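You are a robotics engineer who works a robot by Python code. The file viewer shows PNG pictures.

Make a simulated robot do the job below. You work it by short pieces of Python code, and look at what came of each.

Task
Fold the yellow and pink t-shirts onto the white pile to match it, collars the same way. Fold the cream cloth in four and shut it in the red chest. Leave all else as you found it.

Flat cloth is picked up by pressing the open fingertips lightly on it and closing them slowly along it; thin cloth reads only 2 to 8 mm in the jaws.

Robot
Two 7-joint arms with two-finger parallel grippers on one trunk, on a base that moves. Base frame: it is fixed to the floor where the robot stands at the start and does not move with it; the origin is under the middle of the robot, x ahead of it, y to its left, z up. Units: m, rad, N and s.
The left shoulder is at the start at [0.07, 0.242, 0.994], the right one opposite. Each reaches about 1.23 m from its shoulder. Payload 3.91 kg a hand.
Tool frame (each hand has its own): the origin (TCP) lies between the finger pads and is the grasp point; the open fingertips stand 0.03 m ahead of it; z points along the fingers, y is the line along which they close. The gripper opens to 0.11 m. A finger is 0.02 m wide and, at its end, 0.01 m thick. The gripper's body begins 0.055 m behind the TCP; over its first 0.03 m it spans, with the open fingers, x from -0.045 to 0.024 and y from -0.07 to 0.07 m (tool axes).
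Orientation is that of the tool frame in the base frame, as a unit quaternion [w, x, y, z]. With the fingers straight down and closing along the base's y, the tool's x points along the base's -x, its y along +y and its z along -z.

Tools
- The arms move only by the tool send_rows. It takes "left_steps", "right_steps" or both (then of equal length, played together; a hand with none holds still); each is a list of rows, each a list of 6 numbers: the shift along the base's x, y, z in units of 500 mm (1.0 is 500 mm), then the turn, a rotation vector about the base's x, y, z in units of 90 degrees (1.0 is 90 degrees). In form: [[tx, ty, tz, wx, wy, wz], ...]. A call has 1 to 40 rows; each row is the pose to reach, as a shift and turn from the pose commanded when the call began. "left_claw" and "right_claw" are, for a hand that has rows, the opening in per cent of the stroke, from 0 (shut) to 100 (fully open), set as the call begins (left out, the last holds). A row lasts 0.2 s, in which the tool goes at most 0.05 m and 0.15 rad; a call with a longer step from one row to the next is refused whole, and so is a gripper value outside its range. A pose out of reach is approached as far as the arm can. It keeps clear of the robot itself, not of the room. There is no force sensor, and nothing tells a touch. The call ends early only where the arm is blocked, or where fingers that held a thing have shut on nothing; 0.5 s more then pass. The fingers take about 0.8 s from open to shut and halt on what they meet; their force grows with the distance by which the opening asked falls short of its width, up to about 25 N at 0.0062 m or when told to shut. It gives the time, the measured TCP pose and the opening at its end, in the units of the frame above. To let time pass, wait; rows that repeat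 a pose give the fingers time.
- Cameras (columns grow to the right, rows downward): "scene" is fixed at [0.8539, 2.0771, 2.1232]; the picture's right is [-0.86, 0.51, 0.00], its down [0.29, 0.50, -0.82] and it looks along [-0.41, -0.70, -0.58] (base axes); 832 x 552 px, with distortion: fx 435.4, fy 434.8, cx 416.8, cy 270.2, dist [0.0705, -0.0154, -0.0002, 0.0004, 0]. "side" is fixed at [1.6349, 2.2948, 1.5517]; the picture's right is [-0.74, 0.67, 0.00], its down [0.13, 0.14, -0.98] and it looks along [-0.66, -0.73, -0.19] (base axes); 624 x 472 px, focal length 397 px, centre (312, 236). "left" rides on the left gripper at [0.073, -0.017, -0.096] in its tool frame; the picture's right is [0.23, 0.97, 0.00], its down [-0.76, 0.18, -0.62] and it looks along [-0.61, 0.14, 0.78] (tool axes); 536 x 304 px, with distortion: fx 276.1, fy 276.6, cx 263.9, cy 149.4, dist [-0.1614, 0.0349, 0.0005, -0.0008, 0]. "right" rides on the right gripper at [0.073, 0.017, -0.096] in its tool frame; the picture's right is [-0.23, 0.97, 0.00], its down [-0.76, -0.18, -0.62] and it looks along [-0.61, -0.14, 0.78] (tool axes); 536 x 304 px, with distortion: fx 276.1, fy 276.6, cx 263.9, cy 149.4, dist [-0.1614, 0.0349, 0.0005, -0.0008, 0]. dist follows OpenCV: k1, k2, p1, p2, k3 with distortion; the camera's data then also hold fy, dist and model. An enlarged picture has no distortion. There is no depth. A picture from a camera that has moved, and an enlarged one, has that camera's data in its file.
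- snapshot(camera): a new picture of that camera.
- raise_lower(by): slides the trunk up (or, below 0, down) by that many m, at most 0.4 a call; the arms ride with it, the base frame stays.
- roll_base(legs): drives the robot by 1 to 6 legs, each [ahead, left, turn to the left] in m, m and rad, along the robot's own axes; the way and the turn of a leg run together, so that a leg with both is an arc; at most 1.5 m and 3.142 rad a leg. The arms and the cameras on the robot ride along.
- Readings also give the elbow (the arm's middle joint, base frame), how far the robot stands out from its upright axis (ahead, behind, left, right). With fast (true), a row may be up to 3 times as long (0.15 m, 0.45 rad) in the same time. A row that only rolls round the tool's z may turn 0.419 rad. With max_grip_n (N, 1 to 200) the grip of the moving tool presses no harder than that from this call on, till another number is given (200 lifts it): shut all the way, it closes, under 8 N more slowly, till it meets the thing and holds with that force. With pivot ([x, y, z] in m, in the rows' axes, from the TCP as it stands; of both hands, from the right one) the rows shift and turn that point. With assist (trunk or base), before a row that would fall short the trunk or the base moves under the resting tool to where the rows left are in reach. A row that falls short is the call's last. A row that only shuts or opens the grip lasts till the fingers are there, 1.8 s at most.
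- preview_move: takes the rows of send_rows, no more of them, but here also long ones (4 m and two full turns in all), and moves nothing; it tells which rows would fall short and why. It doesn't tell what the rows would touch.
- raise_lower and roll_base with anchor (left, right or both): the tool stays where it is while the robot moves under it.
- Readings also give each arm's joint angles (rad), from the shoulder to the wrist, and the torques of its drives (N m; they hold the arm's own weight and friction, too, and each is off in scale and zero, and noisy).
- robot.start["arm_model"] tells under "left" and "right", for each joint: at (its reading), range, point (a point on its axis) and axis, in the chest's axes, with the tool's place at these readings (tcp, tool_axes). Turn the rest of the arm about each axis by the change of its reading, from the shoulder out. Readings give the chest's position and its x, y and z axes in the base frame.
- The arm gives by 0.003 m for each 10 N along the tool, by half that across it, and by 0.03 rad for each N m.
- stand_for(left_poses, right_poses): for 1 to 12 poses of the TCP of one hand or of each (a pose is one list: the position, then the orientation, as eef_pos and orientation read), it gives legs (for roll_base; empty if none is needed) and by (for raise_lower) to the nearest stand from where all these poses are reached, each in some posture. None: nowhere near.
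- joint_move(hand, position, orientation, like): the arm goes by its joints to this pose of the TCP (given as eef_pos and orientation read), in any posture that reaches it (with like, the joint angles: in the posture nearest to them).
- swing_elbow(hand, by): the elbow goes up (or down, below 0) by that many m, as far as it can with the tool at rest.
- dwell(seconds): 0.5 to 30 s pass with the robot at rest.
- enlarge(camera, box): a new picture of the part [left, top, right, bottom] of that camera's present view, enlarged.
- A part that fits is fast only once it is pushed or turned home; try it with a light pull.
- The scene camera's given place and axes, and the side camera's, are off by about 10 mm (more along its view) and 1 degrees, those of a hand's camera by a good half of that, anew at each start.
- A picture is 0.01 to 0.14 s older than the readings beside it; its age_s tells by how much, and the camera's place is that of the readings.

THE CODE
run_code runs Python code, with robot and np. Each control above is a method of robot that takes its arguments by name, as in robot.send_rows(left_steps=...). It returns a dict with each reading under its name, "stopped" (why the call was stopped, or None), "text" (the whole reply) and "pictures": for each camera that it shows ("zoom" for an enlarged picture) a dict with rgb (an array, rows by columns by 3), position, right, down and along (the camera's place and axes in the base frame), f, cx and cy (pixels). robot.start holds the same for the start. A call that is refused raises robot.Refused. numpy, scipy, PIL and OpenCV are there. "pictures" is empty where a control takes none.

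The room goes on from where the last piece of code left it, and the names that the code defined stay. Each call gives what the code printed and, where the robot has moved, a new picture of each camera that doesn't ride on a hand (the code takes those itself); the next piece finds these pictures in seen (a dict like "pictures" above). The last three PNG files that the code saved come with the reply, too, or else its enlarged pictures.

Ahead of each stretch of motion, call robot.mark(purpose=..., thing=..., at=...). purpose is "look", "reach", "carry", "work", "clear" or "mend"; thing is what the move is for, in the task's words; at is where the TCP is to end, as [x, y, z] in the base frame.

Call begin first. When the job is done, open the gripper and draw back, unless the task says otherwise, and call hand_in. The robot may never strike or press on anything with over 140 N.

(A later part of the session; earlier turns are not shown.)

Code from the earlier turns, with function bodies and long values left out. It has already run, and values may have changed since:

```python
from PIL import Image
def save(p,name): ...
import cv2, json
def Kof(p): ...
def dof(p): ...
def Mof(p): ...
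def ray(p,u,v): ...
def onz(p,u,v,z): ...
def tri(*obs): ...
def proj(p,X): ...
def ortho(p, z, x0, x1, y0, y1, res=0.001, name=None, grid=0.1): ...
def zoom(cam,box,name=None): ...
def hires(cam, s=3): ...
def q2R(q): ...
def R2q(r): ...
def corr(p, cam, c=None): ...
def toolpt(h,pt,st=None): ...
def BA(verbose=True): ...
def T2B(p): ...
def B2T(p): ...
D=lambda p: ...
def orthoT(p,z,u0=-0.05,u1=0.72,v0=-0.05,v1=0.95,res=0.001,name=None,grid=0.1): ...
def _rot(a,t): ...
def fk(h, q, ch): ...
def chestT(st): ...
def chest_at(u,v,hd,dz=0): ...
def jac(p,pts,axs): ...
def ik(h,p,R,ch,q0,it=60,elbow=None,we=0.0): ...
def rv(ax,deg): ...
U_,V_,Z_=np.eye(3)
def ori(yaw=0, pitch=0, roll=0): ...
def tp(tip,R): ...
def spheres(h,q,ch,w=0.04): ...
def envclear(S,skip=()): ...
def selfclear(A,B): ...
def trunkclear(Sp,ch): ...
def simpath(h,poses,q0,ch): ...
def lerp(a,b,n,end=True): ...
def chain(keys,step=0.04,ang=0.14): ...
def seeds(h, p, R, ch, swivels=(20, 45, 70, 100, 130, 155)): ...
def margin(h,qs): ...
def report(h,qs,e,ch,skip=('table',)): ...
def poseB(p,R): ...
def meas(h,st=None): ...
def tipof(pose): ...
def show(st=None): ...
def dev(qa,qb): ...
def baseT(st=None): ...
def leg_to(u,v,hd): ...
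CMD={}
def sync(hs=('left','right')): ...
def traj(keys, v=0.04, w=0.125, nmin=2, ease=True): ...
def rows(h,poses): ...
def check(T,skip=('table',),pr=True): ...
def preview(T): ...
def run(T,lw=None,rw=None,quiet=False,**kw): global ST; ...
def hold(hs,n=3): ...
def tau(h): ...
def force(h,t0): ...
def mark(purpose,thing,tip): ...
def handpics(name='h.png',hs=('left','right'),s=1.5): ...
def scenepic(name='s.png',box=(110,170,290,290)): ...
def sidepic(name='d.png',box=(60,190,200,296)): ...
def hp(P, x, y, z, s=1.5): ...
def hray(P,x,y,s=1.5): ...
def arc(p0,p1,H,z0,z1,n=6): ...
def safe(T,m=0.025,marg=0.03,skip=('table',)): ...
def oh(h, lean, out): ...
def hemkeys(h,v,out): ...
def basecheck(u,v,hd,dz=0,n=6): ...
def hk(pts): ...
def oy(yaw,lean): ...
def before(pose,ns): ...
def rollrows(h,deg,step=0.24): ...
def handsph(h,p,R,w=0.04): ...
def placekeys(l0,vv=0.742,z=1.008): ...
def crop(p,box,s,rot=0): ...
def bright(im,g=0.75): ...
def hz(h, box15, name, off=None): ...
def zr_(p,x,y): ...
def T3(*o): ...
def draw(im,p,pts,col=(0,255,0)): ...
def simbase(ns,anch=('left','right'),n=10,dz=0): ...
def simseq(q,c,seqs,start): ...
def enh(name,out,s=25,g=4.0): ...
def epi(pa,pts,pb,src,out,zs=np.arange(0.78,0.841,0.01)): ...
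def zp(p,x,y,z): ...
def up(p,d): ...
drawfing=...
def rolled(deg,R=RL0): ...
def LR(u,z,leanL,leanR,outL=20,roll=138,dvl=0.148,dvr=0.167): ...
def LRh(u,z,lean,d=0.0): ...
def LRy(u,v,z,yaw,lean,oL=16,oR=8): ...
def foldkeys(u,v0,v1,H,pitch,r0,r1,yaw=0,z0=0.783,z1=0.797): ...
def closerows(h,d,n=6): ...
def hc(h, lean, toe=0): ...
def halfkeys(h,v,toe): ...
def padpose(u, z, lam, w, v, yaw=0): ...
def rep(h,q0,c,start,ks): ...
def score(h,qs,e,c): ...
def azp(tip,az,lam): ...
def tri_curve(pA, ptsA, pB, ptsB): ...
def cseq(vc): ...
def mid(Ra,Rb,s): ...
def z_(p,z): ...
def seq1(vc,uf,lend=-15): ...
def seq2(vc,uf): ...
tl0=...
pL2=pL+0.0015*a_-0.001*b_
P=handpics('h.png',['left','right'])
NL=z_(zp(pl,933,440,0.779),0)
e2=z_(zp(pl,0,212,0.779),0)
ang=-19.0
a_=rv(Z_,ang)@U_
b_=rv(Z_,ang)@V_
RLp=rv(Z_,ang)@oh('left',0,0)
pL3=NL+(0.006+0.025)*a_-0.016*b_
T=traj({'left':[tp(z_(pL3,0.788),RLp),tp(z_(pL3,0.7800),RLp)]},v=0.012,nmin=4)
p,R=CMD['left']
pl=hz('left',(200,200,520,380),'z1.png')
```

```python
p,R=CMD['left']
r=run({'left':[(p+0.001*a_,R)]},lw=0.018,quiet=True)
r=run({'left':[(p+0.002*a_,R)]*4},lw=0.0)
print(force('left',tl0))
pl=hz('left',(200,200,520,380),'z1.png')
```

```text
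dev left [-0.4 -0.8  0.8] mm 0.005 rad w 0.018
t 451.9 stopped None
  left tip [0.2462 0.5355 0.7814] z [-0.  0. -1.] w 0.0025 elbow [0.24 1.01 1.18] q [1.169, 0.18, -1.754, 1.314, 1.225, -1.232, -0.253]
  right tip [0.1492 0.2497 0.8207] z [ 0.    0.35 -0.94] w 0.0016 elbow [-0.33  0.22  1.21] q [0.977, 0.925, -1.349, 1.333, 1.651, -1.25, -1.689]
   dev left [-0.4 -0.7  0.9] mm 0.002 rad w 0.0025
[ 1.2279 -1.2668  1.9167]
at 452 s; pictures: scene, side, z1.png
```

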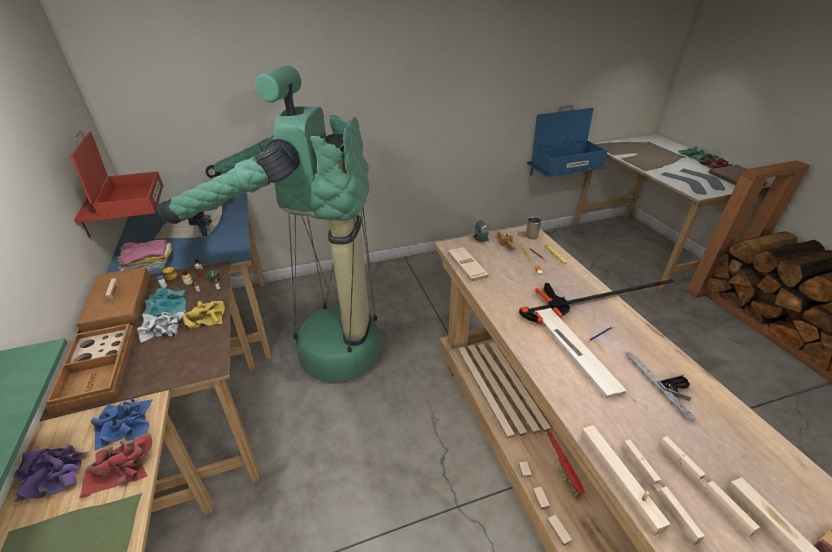

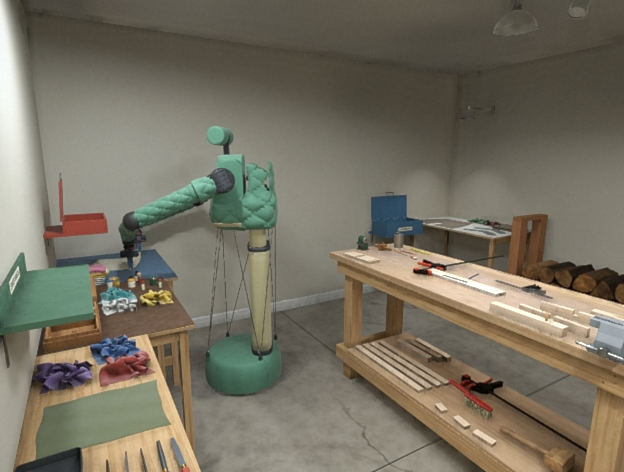

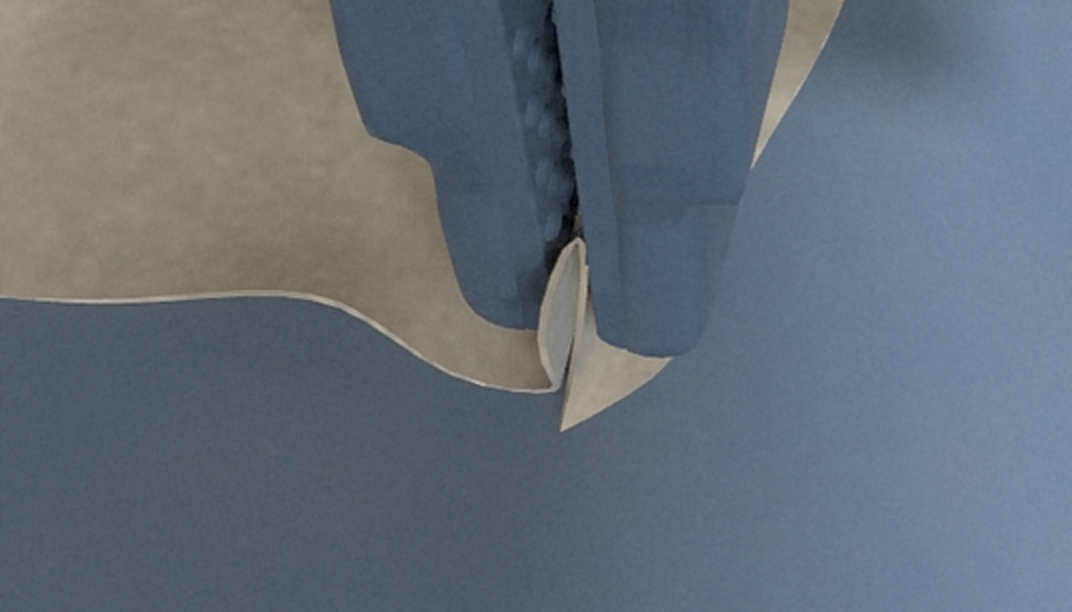

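```python
vc=0.52; uf=0.24
KL=[tp((0.228,0.555,0.797),rv(Z_,-15)@oh('left',3,2)),tp((0.115,0.650,0.802),rv(Z_,-4)@oh('left',10,4)),tp((uf-0.28,vc+0.147,0.803),oh('left',15,4))]
KR=[tp((0.140,0.272,0.812),oh('right',2,19)),tp((0.062,0.359,0.805),oh('right',10,16)),tp((uf-0.315,vc-0.147,0.808),oh('right',15,15))]
T=traj({'left':KL,'right':KR},v=0.022,w=0.08)
print([round(float(np.linalg.norm(tipof(a)-tipof(b))),3) for a,b in zip(T['left'],T['right'])])
if safe(T,m=0.02):
    mark('carry','cream cloth',(uf-0.28,vc+0.147,0.803))
    r=run(T)
    P=handpics('h.png',['left','right'])
    ps=scenepic('s.png')
```

```text
[0.302, 0.298, 0.295, 0.294, 0.294, 0.295, 0.295, 0.296, 0.296, 0.296, 0.296, 0.296, 0.296, 0.296, 0.296, 0.296, 0.296, 0.296]
left 18 rows err 0.000 marg 0.44 j6 shelf 0.069 pile 0.126 trunk 0.17 elbow v 1.02..1.11 z 1.11..1.19 q [ 1.02  0.25 -1.9   2.02  0.64 -1.56  0.77] handtable 0.050
right 18 rows err 0.000 marg 0.50 j4 rwall 0.121 shelf 0.305 trunk 0.29 elbow v 0.19..0.21 z 1.21..1.28 q [ 0.72  1.34 -1.43  2.01  1.28 -0.72 -1.37] handtable 0.064
arms apart 0.224 at row 17
t 455.9 stopped None
  left tip [-0.0402  0.6667  0.8034] z [ 0.26 -0.07 -0.96] w 0.0025 elbow [0.21 1.07 1.11] q [1.021, 0.25, -1.899, 2.016, 0.637, -1.559, 0.764]
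  right tip [-0.0757  0.3727  0.8095] z [ 0.25  0.26 -0.93] w 0.0016 elbow [-0.54  0.2   1.28] q [0.728, 1.337, -1.433, 2.007, 1.285, -0.723, -1.372]
   dev left [-0.2 -0.3  0.4] mm 0.002 rad w 0.0025
   dev right [-0.7 -0.5  1.4] mm 0.007 rad w 0.0016
at 456 s; pictures: scene, side, h.png, s.png
```

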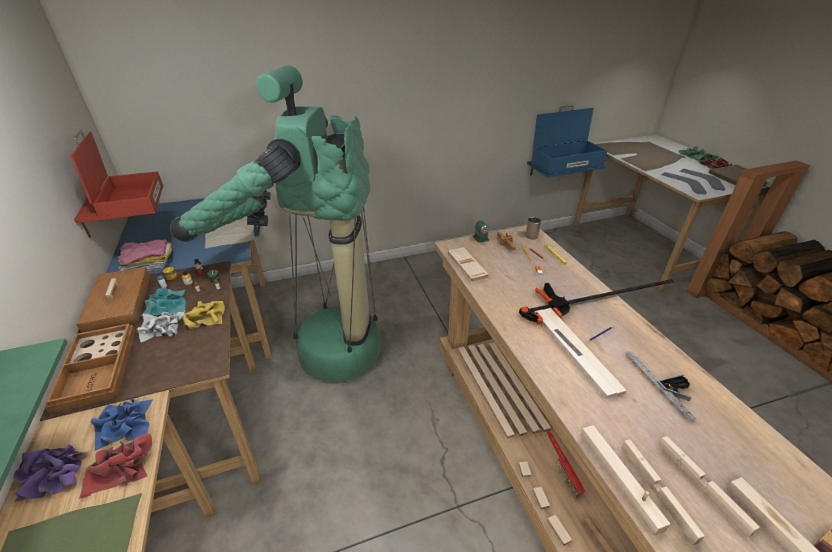

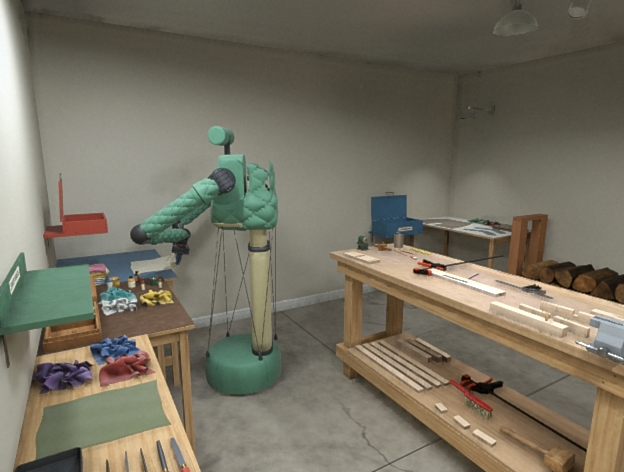

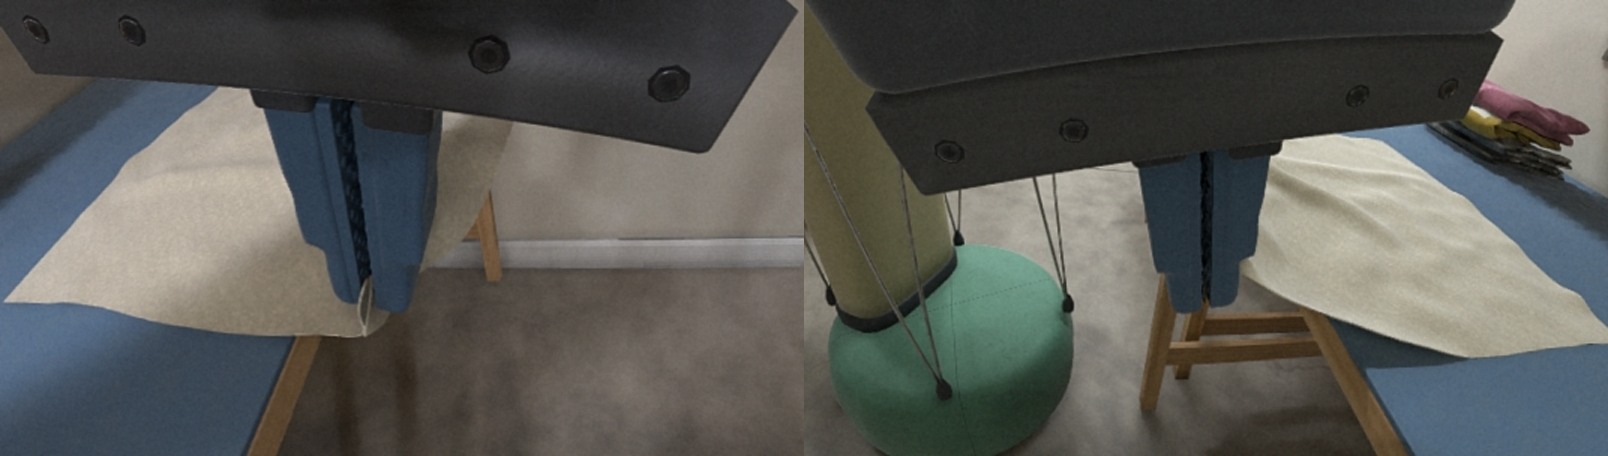

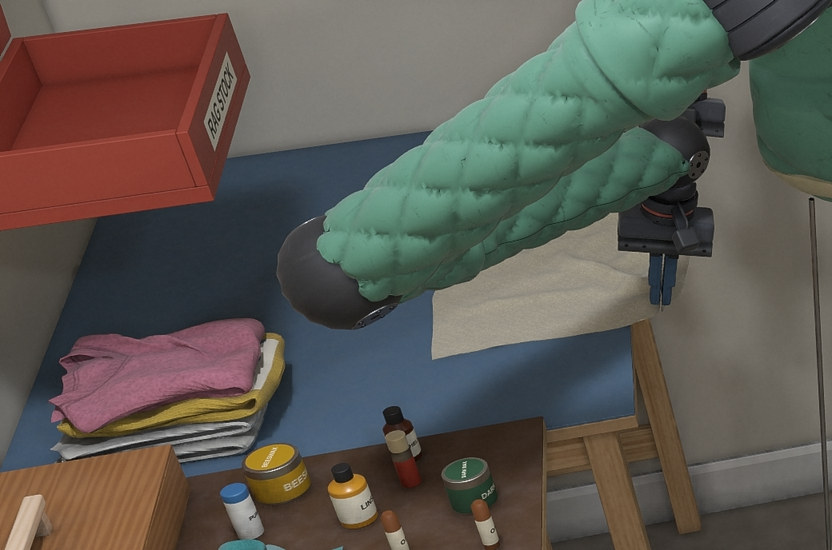

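```python
print('FL',hp(P,4,301,0.779),hp(P,1383,139,0.779),B2T(onz(ps,432,358,0.779)))
print('left edge',hp(P,150,320,0.781),hp(P,75,304,0.779))
print('far edge',hp(P,130,160,0.779),hp(P,218,88,0.779),hp(P,1606,328,0.779),hp(P,1510,245,0.779))
print('right edge',hp(P,1604,344,0.779),hp(P,1470,357,0.779))
```

```text
FL [0.2296 0.6811 0.779 ] [0.242  0.6839 0.779 ] [0.2372 0.6761 0.779 ]
left edge [0.078  0.6789 0.781 ] [0.1495 0.6754 0.779 ]
far edge [0.2402 0.5312 0.779 ] [0.2187 0.4125 0.779 ] [0.2207 0.3527 0.779 ] [0.2239 0.4519 0.779 ]
right edge [0.1973 0.3406 0.779 ] [0.0701 0.3481 0.779 ]
at 456 s; pictures: none, as the robot has not moved
```

```python
tL=tipof(CMD['left']); tR=tipof(CMD['right'])
eL=np.array([0.178,0.662,0.812]); eR=np.array([0.194,0.363,0.814])
KL=[];KR=[]
for al in np.linspace(0,np.pi,8)[1:]:
    s=(1-np.cos(al))/2
    lean=15+(-28-15)*al/np.pi
    KL.append(tp(tL+s*(eL-tL)+Z_*0.066*np.sin(al),oh('left',lean,4)))
    KR.append(tp(tR+s*(eR-tR)+Z_*0.086*np.sin(al),oh('right',lean,15)))
T=traj({'left':KL,'right':KR},v=0.025,w=0.08)
print([round(float(np.linalg.norm(tipof(a)-tipof(b))),3) for a,b in zip(T['left'],T['right'])])
if safe(T,m=0.02):
    mark('work','cream cloth',eL)
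    r=run(T)
    P=handpics('h.png',['left','right'])
    ps=scenepic('s.png',(170,195,270,262))
```

```text
[0.296, 0.296, 0.296, 0.297, 0.297, 0.297, 0.297, 0.297, 0.298, 0.298, 0.298, 0.299, 0.299, 0.299, 0.299, 0.299, 0.299]
left 17 rows err 0.000 marg 0.46 j6 shelf 0.056 pile 0.099 trunk 0.18 elbow v 1.07..1.17 z 1.12..1.17 q [ 1.03  0.45 -1.56  1.54  1.59 -1.3  -0.12] handtable 0.066
right 17 rows err 0.000 marg 0.32 j6 rwall 0.122 shelf 0.143 trunk 0.26 elbow v 0.19..0.28 z 1.18..1.29 q [ 1.07  0.62 -1.46  1.14  1.59 -1.68 -1.42] handtable 0.066
arms apart 0.225 at row 0
t 459.8 stopped None
  left tip [0.1774 0.6619 0.8128] z [-0.47 -0.07 -0.88] w 0.0025 elbow [0.24 1.17 1.14] q [1.019, 0.45, -1.545, 1.553, 1.566, -1.307, -0.103]
  right tip [0.1934 0.3626 0.8149] z [-0.45  0.26 -0.85] w 0.0016 elbow [-0.18  0.28  1.19] q [1.073, 0.639, -1.468, 1.166, 1.593, -1.672, -1.405]
   dev left [-0.6 -0.1  0.8] mm 0.002 rad w 0.0025
   dev right [-0.6 -0.4  0.9] mm 0.001 rad w 0.0016
at 460 s; pictures: scene, side, h.png, s.png
```

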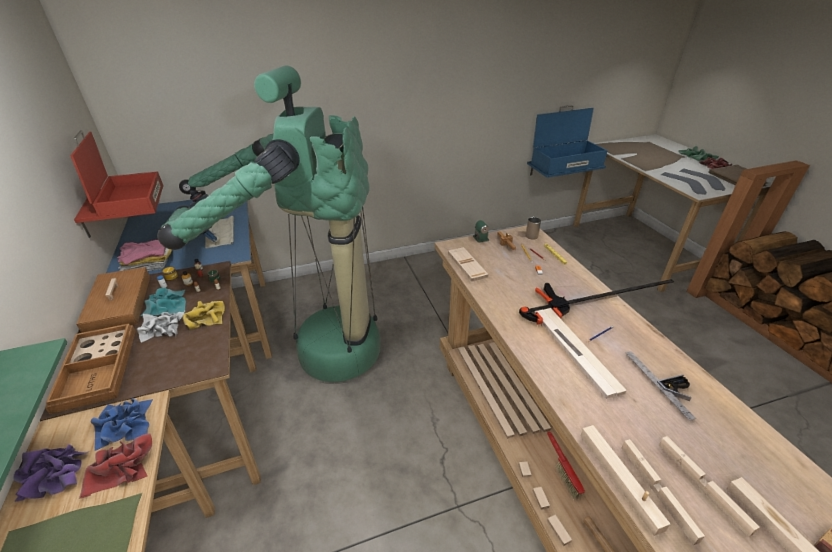

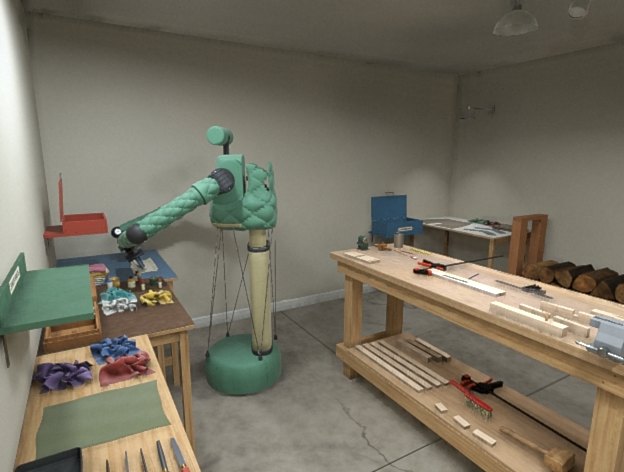

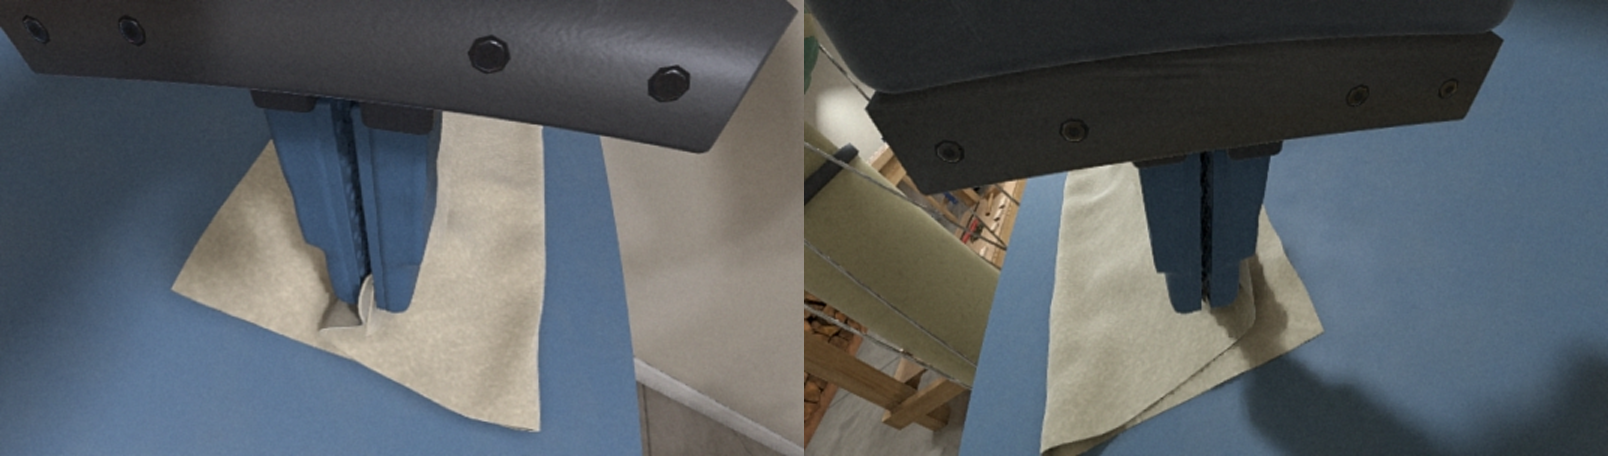

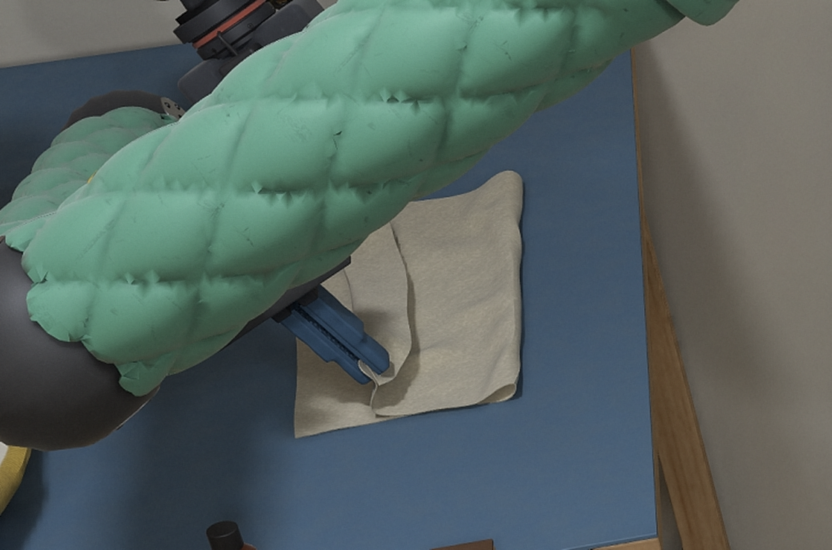

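```python
print('FL',hp(P,172,290,0.779),'FR',hp(P,1323,331,0.779))
print('foldL',hp(P,539,430,0.787),'foldR',hp(P,1041,452,0.79))
pl=hz('left',(160,180,560,440),'z1.png')
pr=hz('right',(1030,190,1400,456),'z2.png')
```

```text
FL [0.2347 0.6815 0.779 ] FR [0.2242 0.3429 0.779 ]
foldL [0.0829 0.6756 0.787 ] foldR [0.0851 0.349  0.79  ]
at 460 s; pictures: z1.png, z2.png
```

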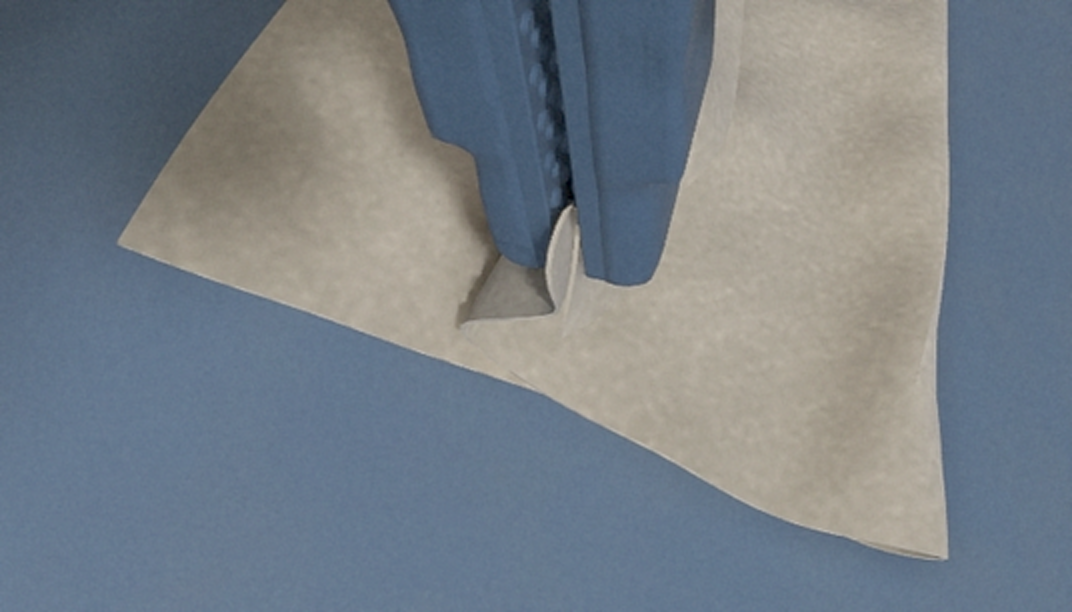

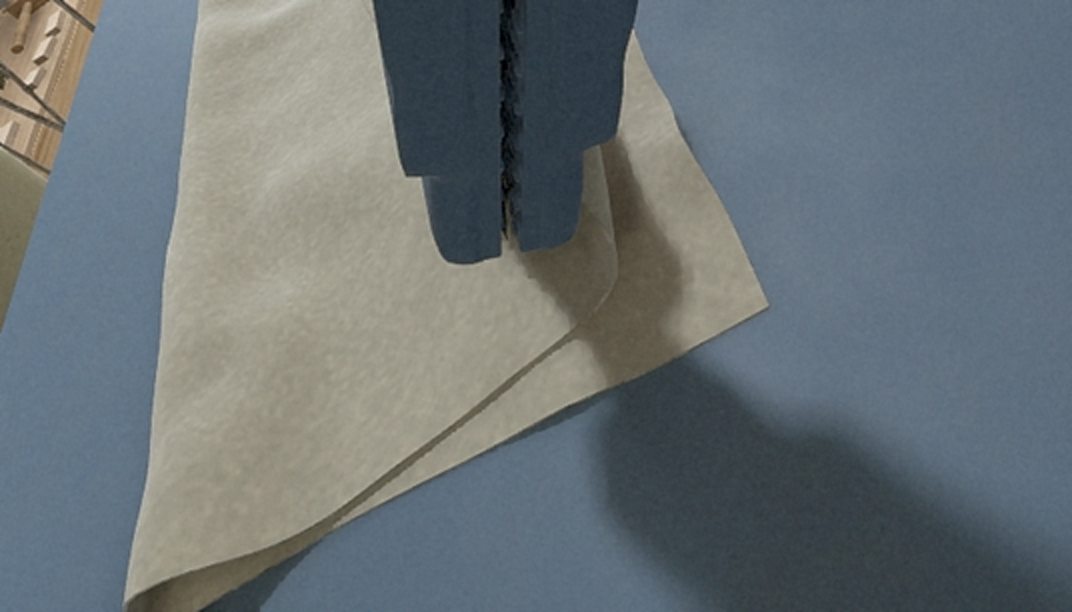

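```python
pz=scenepic('s.png',(200,230,240,256))
Image.fromarray(cv2.resize(np.array(Image.open('s.png')),None,fx=1.5,fy=1.5,interpolation=cv2.INTER_CUBIC)).save('s2.png')
psd=sidepic('d.png',(130,262,175,296))
```

```text
at 460 s; pictures: s.png, s2.png, d.png
```

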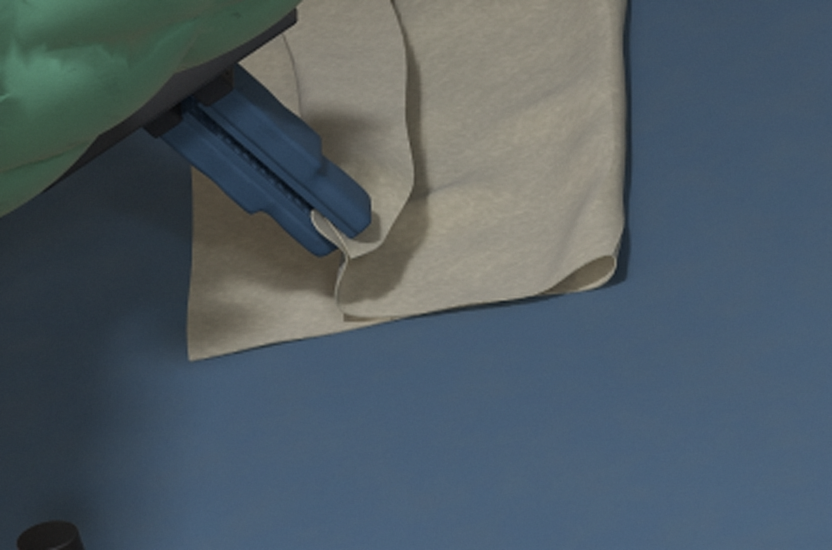

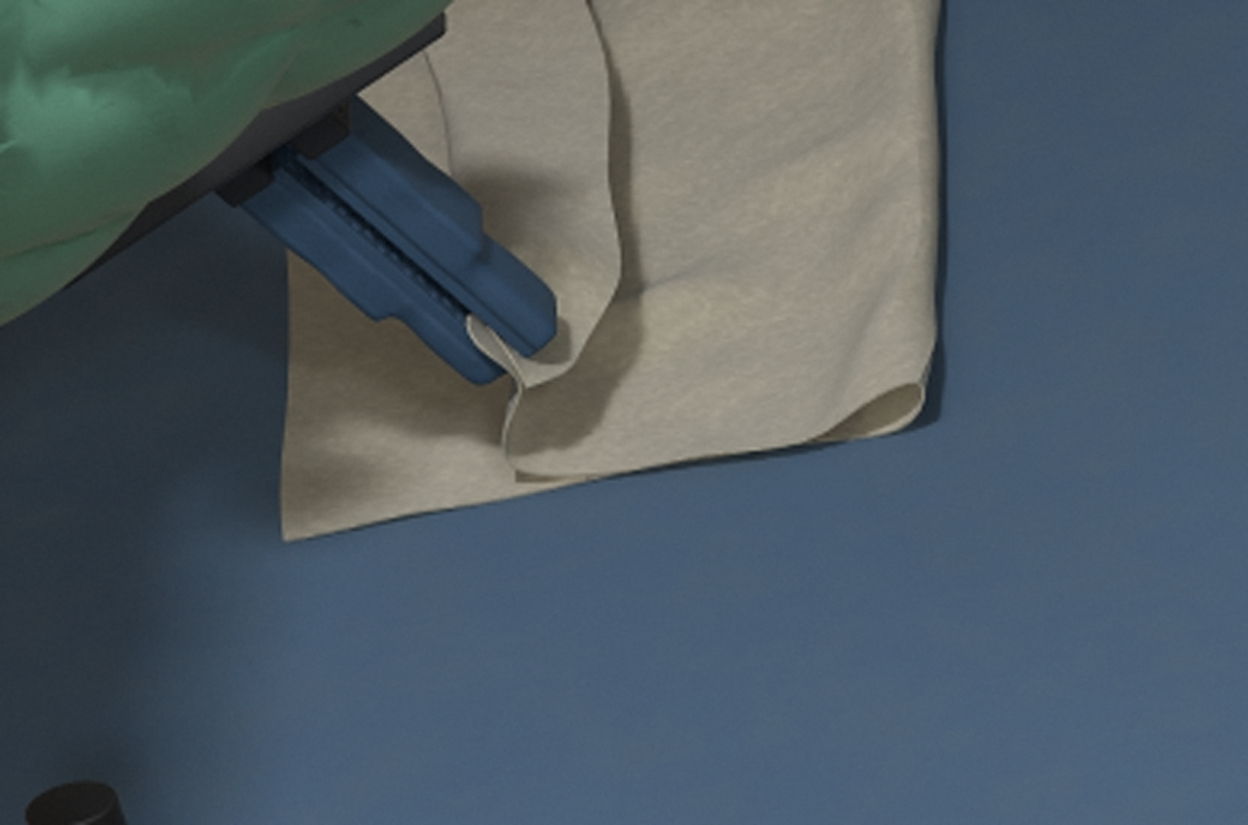

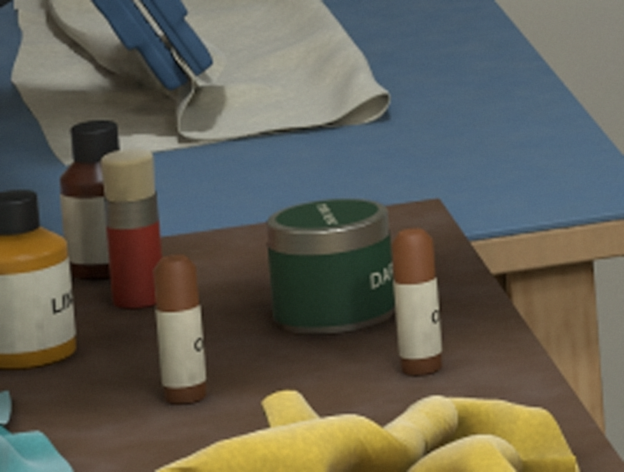

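```python
z0=0.779
def PL(u,h,lean,v=0.662): return tp((u,v,z0+h),oh('left',lean,4))
def PR(u,h,lean,v=0.362): return tp((u,v,z0+h),oh('right',lean,15))
T=traj({'left':[PL(0.135,0.085,-22),PL(0.078,0.128,-12)],'right':[PR(0.14,0.098,-22),PR(0.072,0.148,-12)]},v=0.028,w=0.08)
if safe(T,m=0.02):
    mark('mend','cream cloth',(0.078,0.662,z0+0.128))
    r=run(T,quiet=True)
    P=handpics('h0.png',['left','right'])
    pz=scenepic('s0.png',(190,205,260,256))
    T=traj({'left':[PL(0.125,0.082,-24),PL(0.178,0.028,-34)],'right':[PR(0.13,0.088,-24),PR(0.188,0.028,-34)]},v=0.022,w=0.08)
    if safe(T,m=0.015):
        mark('work','cream cloth',(0.178,0.662,z0+0.028))
        r=run(T)
        P=handpics('h.png',['left','right'])
        pz=scenepic('s.png',(190,205,260,256))
```

```text
left 9 rows err 0.000 marg 0.57 j4 shelf 0.058 pile 0.105 trunk 0.23 elbow v 1.16..1.17 z 1.14..1.18 q [ 1.12  0.45 -1.62  1.94  1.27 -1.36  0.35] handtable 0.073
right 9 rows err 0.000 marg 0.34 j6 rwall 0.130 shelf 0.144 trunk 0.26 elbow v 0.19..0.27 z 1.19..1.25 q [ 1.05  1.03 -1.38  1.76  1.58 -1.49 -1.28] handtable 0.075
arms apart 0.230 at row 0
   dev left [ 0.1 -0.2  0.6] mm 0.005 rad w 0.0025
   dev right [ 0.1 -0.4  0.9] mm 0.007 rad w 0.0016
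left 11 rows err 0.000 marg 0.59 j4 shelf 0.049 pile 0.078 trunk 0.23 elbow v 1.16..1.17 z 1.13..1.18 q [ 1.    0.44 -1.53  1.48  1.68 -1.33 -0.19] handtable 0.057
right 11 rows err 0.000 marg 0.25 j6 rwall 0.133 shelf 0.147 trunk 0.25 elbow v 0.20..0.30 z 1.18..1.25 q [ 1.07  0.59 -1.48  1.07  1.61 -1.76 -1.42] handtable 0.056
arms apart 0.231 at row 6
t 465.3 stopped None
  left tip [0.1773 0.6616 0.807 ] z [-0.56 -0.07 -0.83] w 0.0025 elbow [0.23 1.16 1.13] q [1.002, 0.436, -1.529, 1.487, 1.67, -1.332, -0.176]
  right tip [0.1877 0.3614 0.8074] z [-0.53  0.26 -0.81] w 0.0016 elbow [-0.17  0.3   1.18] q [1.068, 0.599, -1.478, 1.091, 1.602, -1.752, -1.41]
   dev left [-0.7 -0.4  0.1] mm 0.006 rad w 0.0025
   dev right [-0.5 -0.6  0.6] mm 0.008 rad w 0.0016
at 466 s; pictures: scene, side, s0.png, h.png, s.png
```

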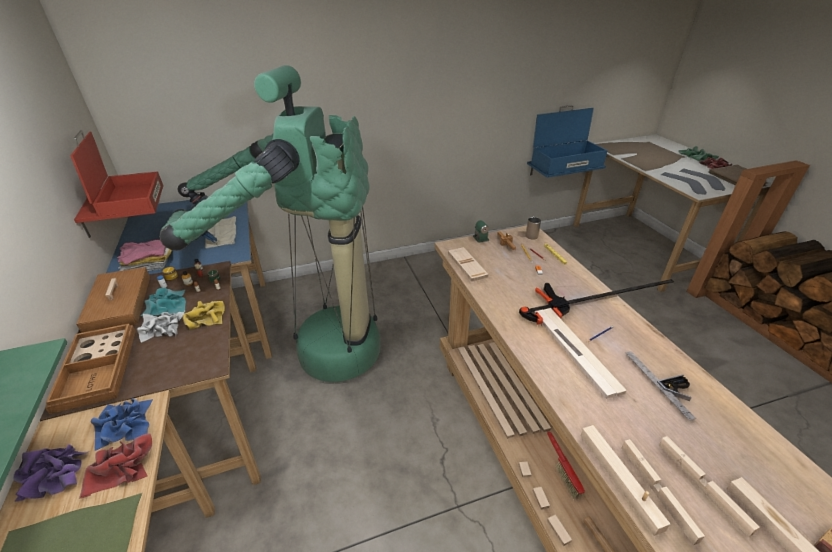

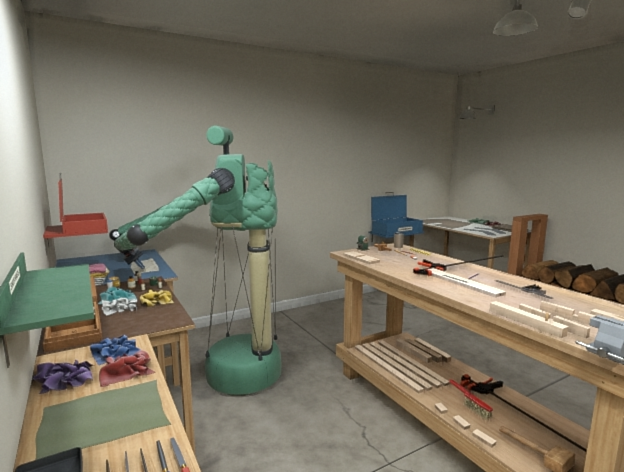

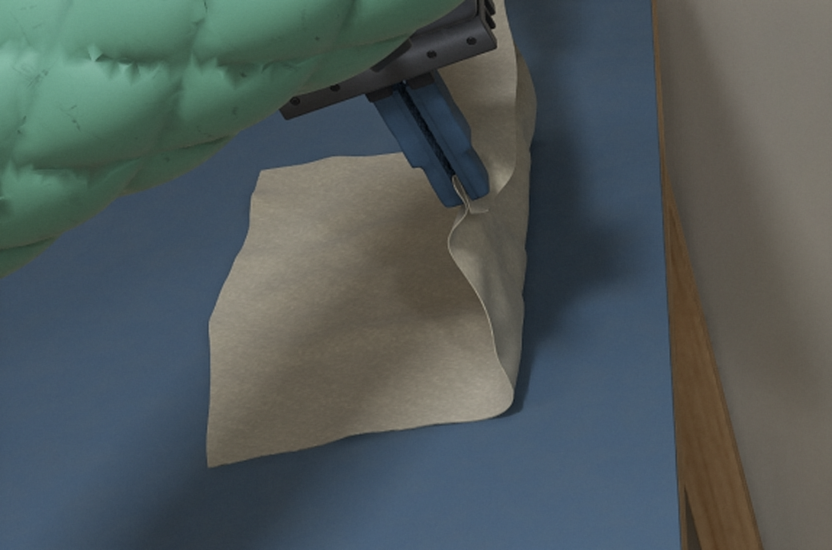

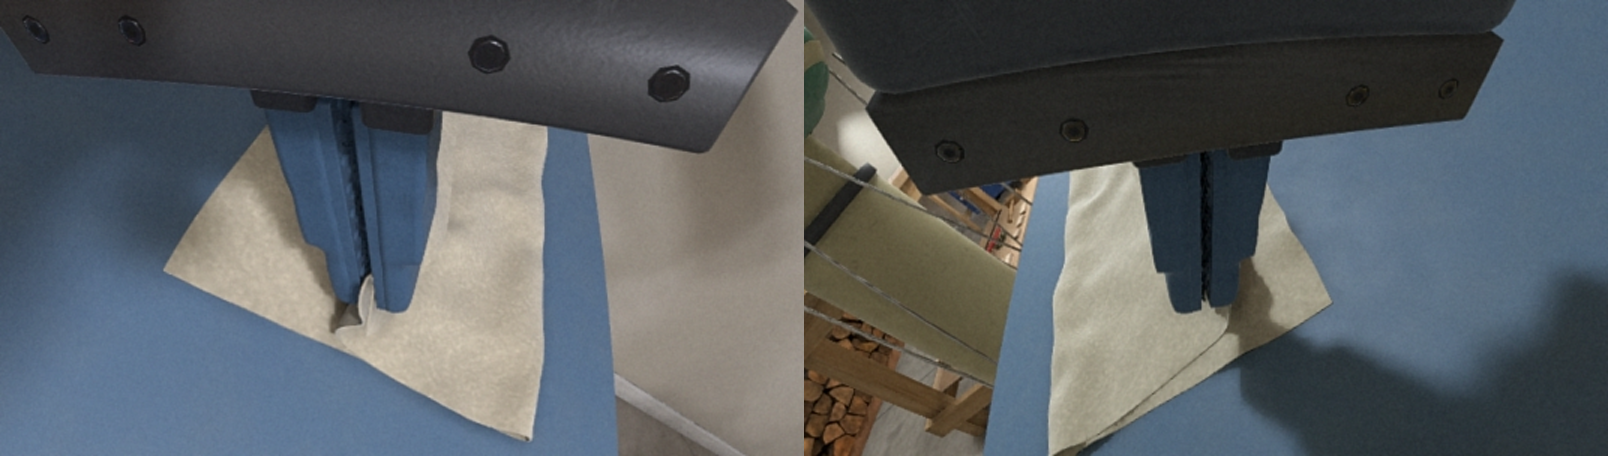

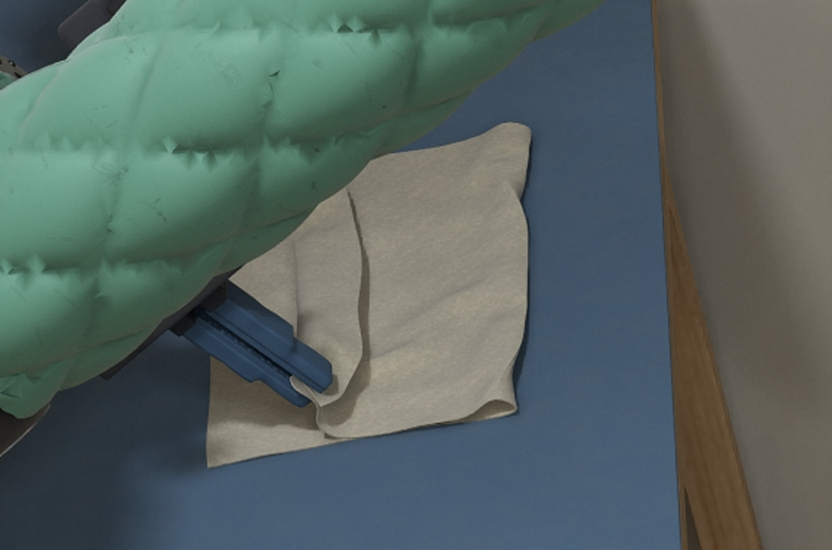

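```python
print('FL',hp(P,163,270,0.779),'FR',hp(P,1333,305,0.779),'foldL',hp(P,532,440,0.785),'foldR',hp(P,1050,440,0.788))
T=traj({'left':[PL(0.188,0.018,-36)],'right':[PR(0.204,0.016,-36)]},v=0.008,w=0.08,nmin=3)
if safe(T,m=0.015):
    r=run(T,quiet=True)
    mark('clear','cream cloth',(0.225,0.665,z0+0.06))
    T=traj({'left':[PL(0.192,0.030,-36),PL(0.205,0.045,-32),PL(0.225,0.062,-22,0.665)]},v=0.012,w=0.08,nmin=5)
    if safe(T,m=0.015):
        r=run(T,lw=0.04)
        P=handpics('h.png',['left','right'])
        pz=scenepic('s.png',(190,205,260,256))
```

```text
FL [0.2353 0.6815 0.779 ] FR [0.2241 0.342  0.779 ] foldL [0.0772 0.6776 0.785 ] foldR [0.0763 0.3564 0.788 ]
left 5 rows err 0.000 marg 0.66 j6 shelf 0.047 pile 0.058 trunk 0.22 elbow v 1.15..1.16 z 1.12..1.13 q [ 0.99  0.42 -1.52  1.43  1.71 -1.35 -0.23] handtable 0.046
right 5 rows err 0.000 marg 0.22 j6 shelf 0.148 rwall 0.235 trunk 0.24 elbow v 0.30..0.32 z 1.17..1.18 q [ 1.07  0.53 -1.49  0.97  1.61 -1.79 -1.46] handtable 0.042
arms apart 0.231 at row 0
   dev left [-1.  -0.6  0.5] mm 0.004 rad w 0.0025
   dev right [-0.2 -0.6  0.7] mm 0.003 rad w 0.0016
left 7 rows err 0.000 marg 0.65 j6 shelf 0.024 pile 0.060 trunk 0.22 elbow v 1.15..1.17 z 1.12..1.17 q [ 1.08  0.47 -1.56  1.56  1.53 -1.32 -0.1 ] handtable 0.051
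arms apart 0.231 at row 1
t 468.9 stopped None
  left tip [0.2246 0.665  0.8409] z [-0.37 -0.07 -0.92] w 0.0405 elbow [0.25 1.17 1.17] q [1.087, 0.471, -1.559, 1.562, 1.524, -1.311, -0.093]
  right tip [0.2039 0.3616 0.7957] z [-0.56  0.26 -0.78] w 0.0016 elbow [-0.14  0.32  1.17] q [1.072, 0.534, -1.485, 0.979, 1.6, -1.784, -1.449]
   dev left [-0.4  0.  -0.1] mm 0.003 rad w 0.0405
at 469 s; pictures: scene, side, h.png, s.png
```

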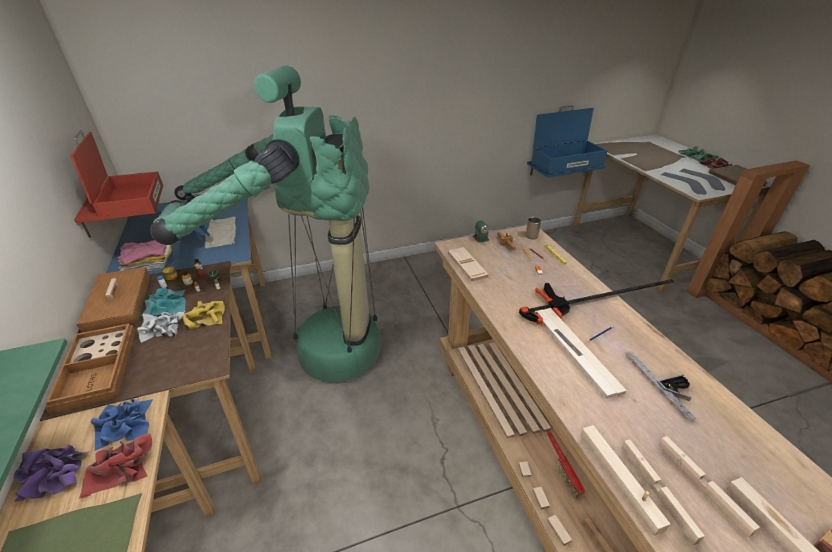

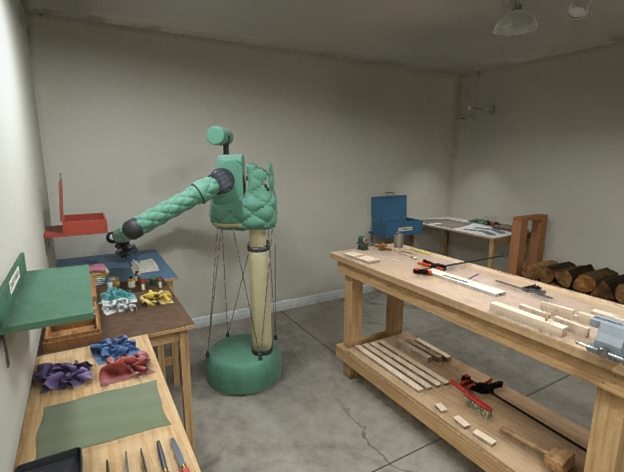

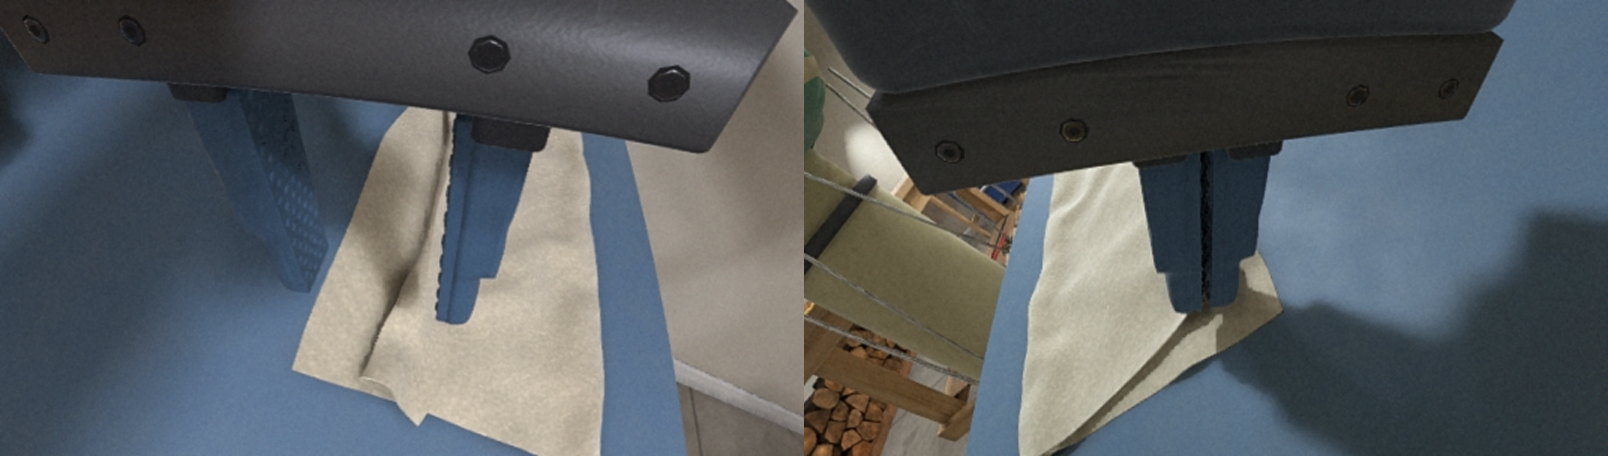

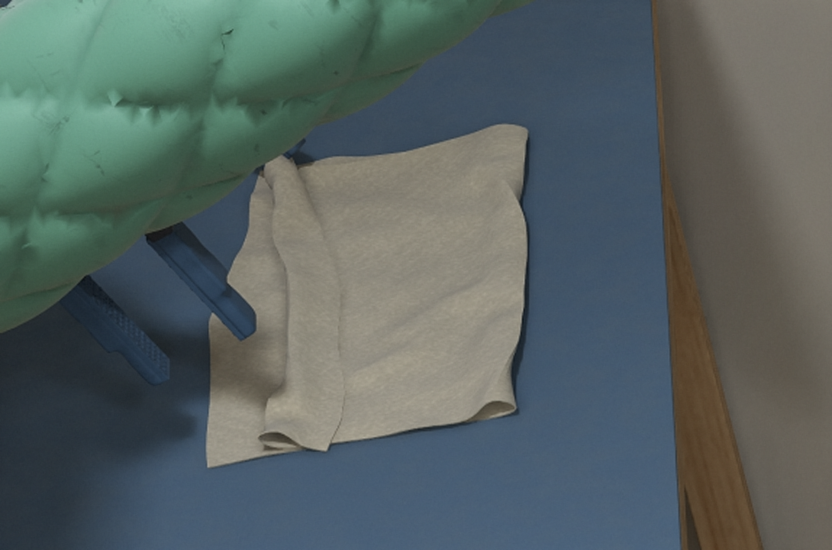

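```python
pl=hz('left',(280,290,540,456),'z1.png')
pz=scenepic('s.png',(203,236,227,252))
psd=sidepic('d.png',(130,262,160,285))
```

```text
at 469 s; pictures: z1.png, s.png, d.png
```

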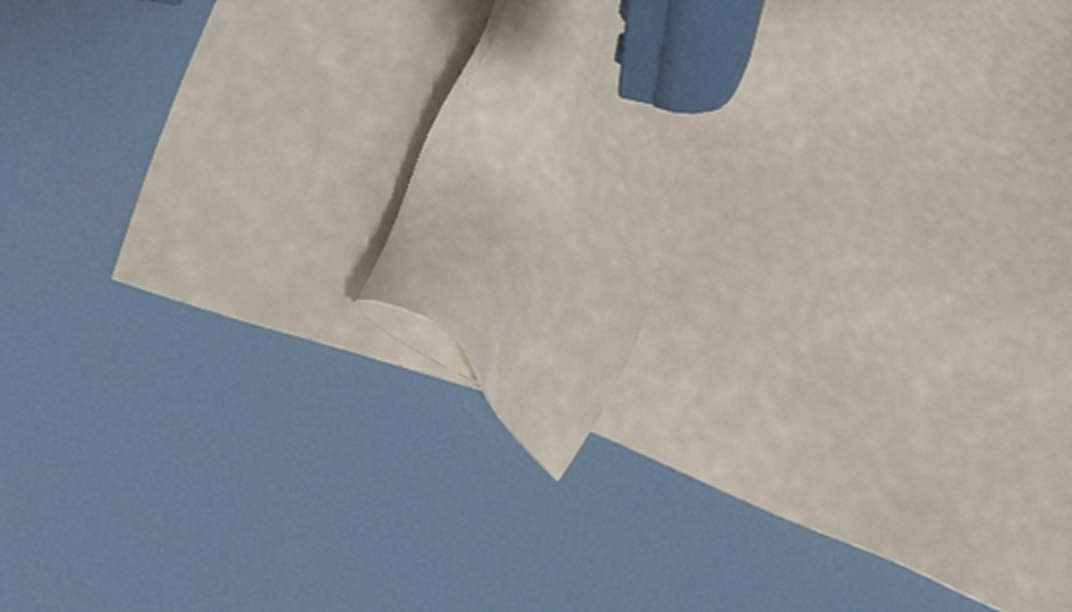

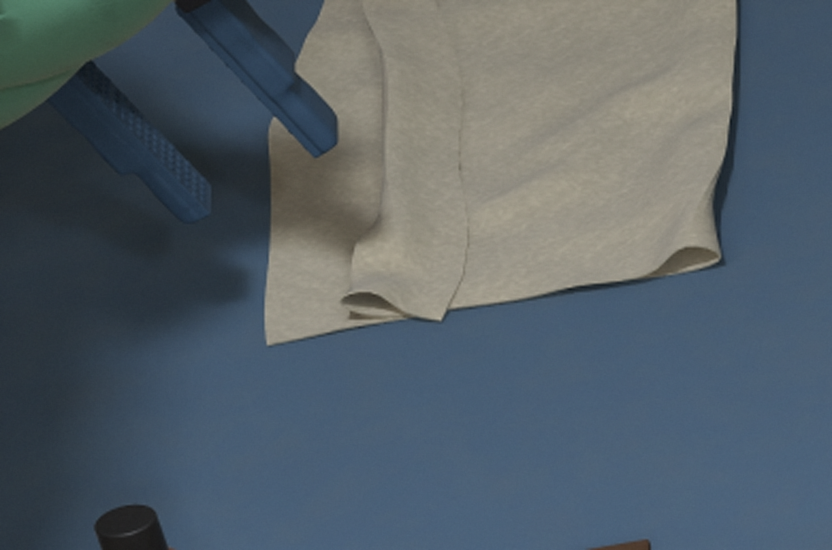

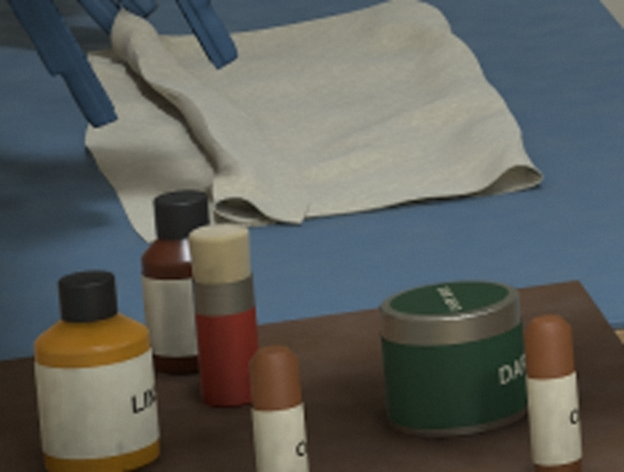

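```python
print('FL'); T3(zr_(pl,112,278),(pz,267,346))
print('corner'); T3(zr_(pl,557,481),(pz,442,322))
print('apex'); T3(zr_(pl,358,300),(pz,342,300))
print('looptop'); T3(zr_(pl,430,318),(pz,372,293))
print(zp(pl,590,432,0.781),zp(pl,483,388,0.781),zp(pl,557,481,0.783),zp(pl,640,325,0.784),zp(pl,112,278,0.779))
print(zp(pl,430,130,0.788),zp(pl,490,20,0.788))
```

```text
FL
[0.2364 0.6809 0.7785] [0.0003 0.0003]
corner
[0.177  0.6841 0.7786] [0.0001 0.0001]
apex
[0.209  0.6766 0.7896] [0.0005 0.0005]
looptop
[0.1994 0.6749 0.7892] [0.0011 0.0011]
[0.1747 0.678  0.781 ] [0.1895 0.6778 0.781 ] [0.1785 0.6855 0.783 ] [0.1719 0.664  0.784 ] [0.2361 0.681  0.779 ]
[0.2068 0.6522 0.788 ] [0.2033 0.6332 0.788 ]
at 469 s; pictures: none, as the robot has not moved
```

```python
R0=CMD['left'][1]; R1=ori(0,4)
K=[tp((0.195,0.645,0.845),mid(R0,R1,0.5)),tp((0.165,0.615,0.808),R1)]
T=traj({'left':K},v=0.03,w=0.14)
if safe(T,m=0.015):
    mark('mend','cream cloth',(0.165,0.615,0.787))
    r=run(T,lw=0.09)
    P=handpics('h.png',['left','right'])
    pz=scenepic('s.png',(190,205,260,256))
    tl0=tau('left')
```

```text
left 14 rows err 0.000 marg 0.55 j6 shelf 0.028 pile 0.075 trunk 0.21 elbow v 1.10..1.17 z 1.12..1.17 q [ 1.    0.33 -1.59  1.68  0.94 -1.46  1.82] handtable 0.072
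arms apart 0.188 at row 13
t 472.2 stopped None
  left tip [0.1649 0.6148 0.808 ] z [ 0.07  0.01 -1.  ] w 0.0898 elbow [0.22 1.11 1.12] q [1.004, 0.332, -1.583, 1.677, 0.937, -1.457, 1.815]
  right tip [0.2038 0.3617 0.7956] z [-0.57  0.26 -0.78] w 0.0016 elbow [-0.14  0.32  1.17] q [1.072, 0.532, -1.485, 0.979, 1.6, -1.785, -1.447]
   dev left [-0.  -0.3 -0. ] mm 0.006 rad w 0.0898
at 472 s; pictures: scene, side, h.png, s.png
```

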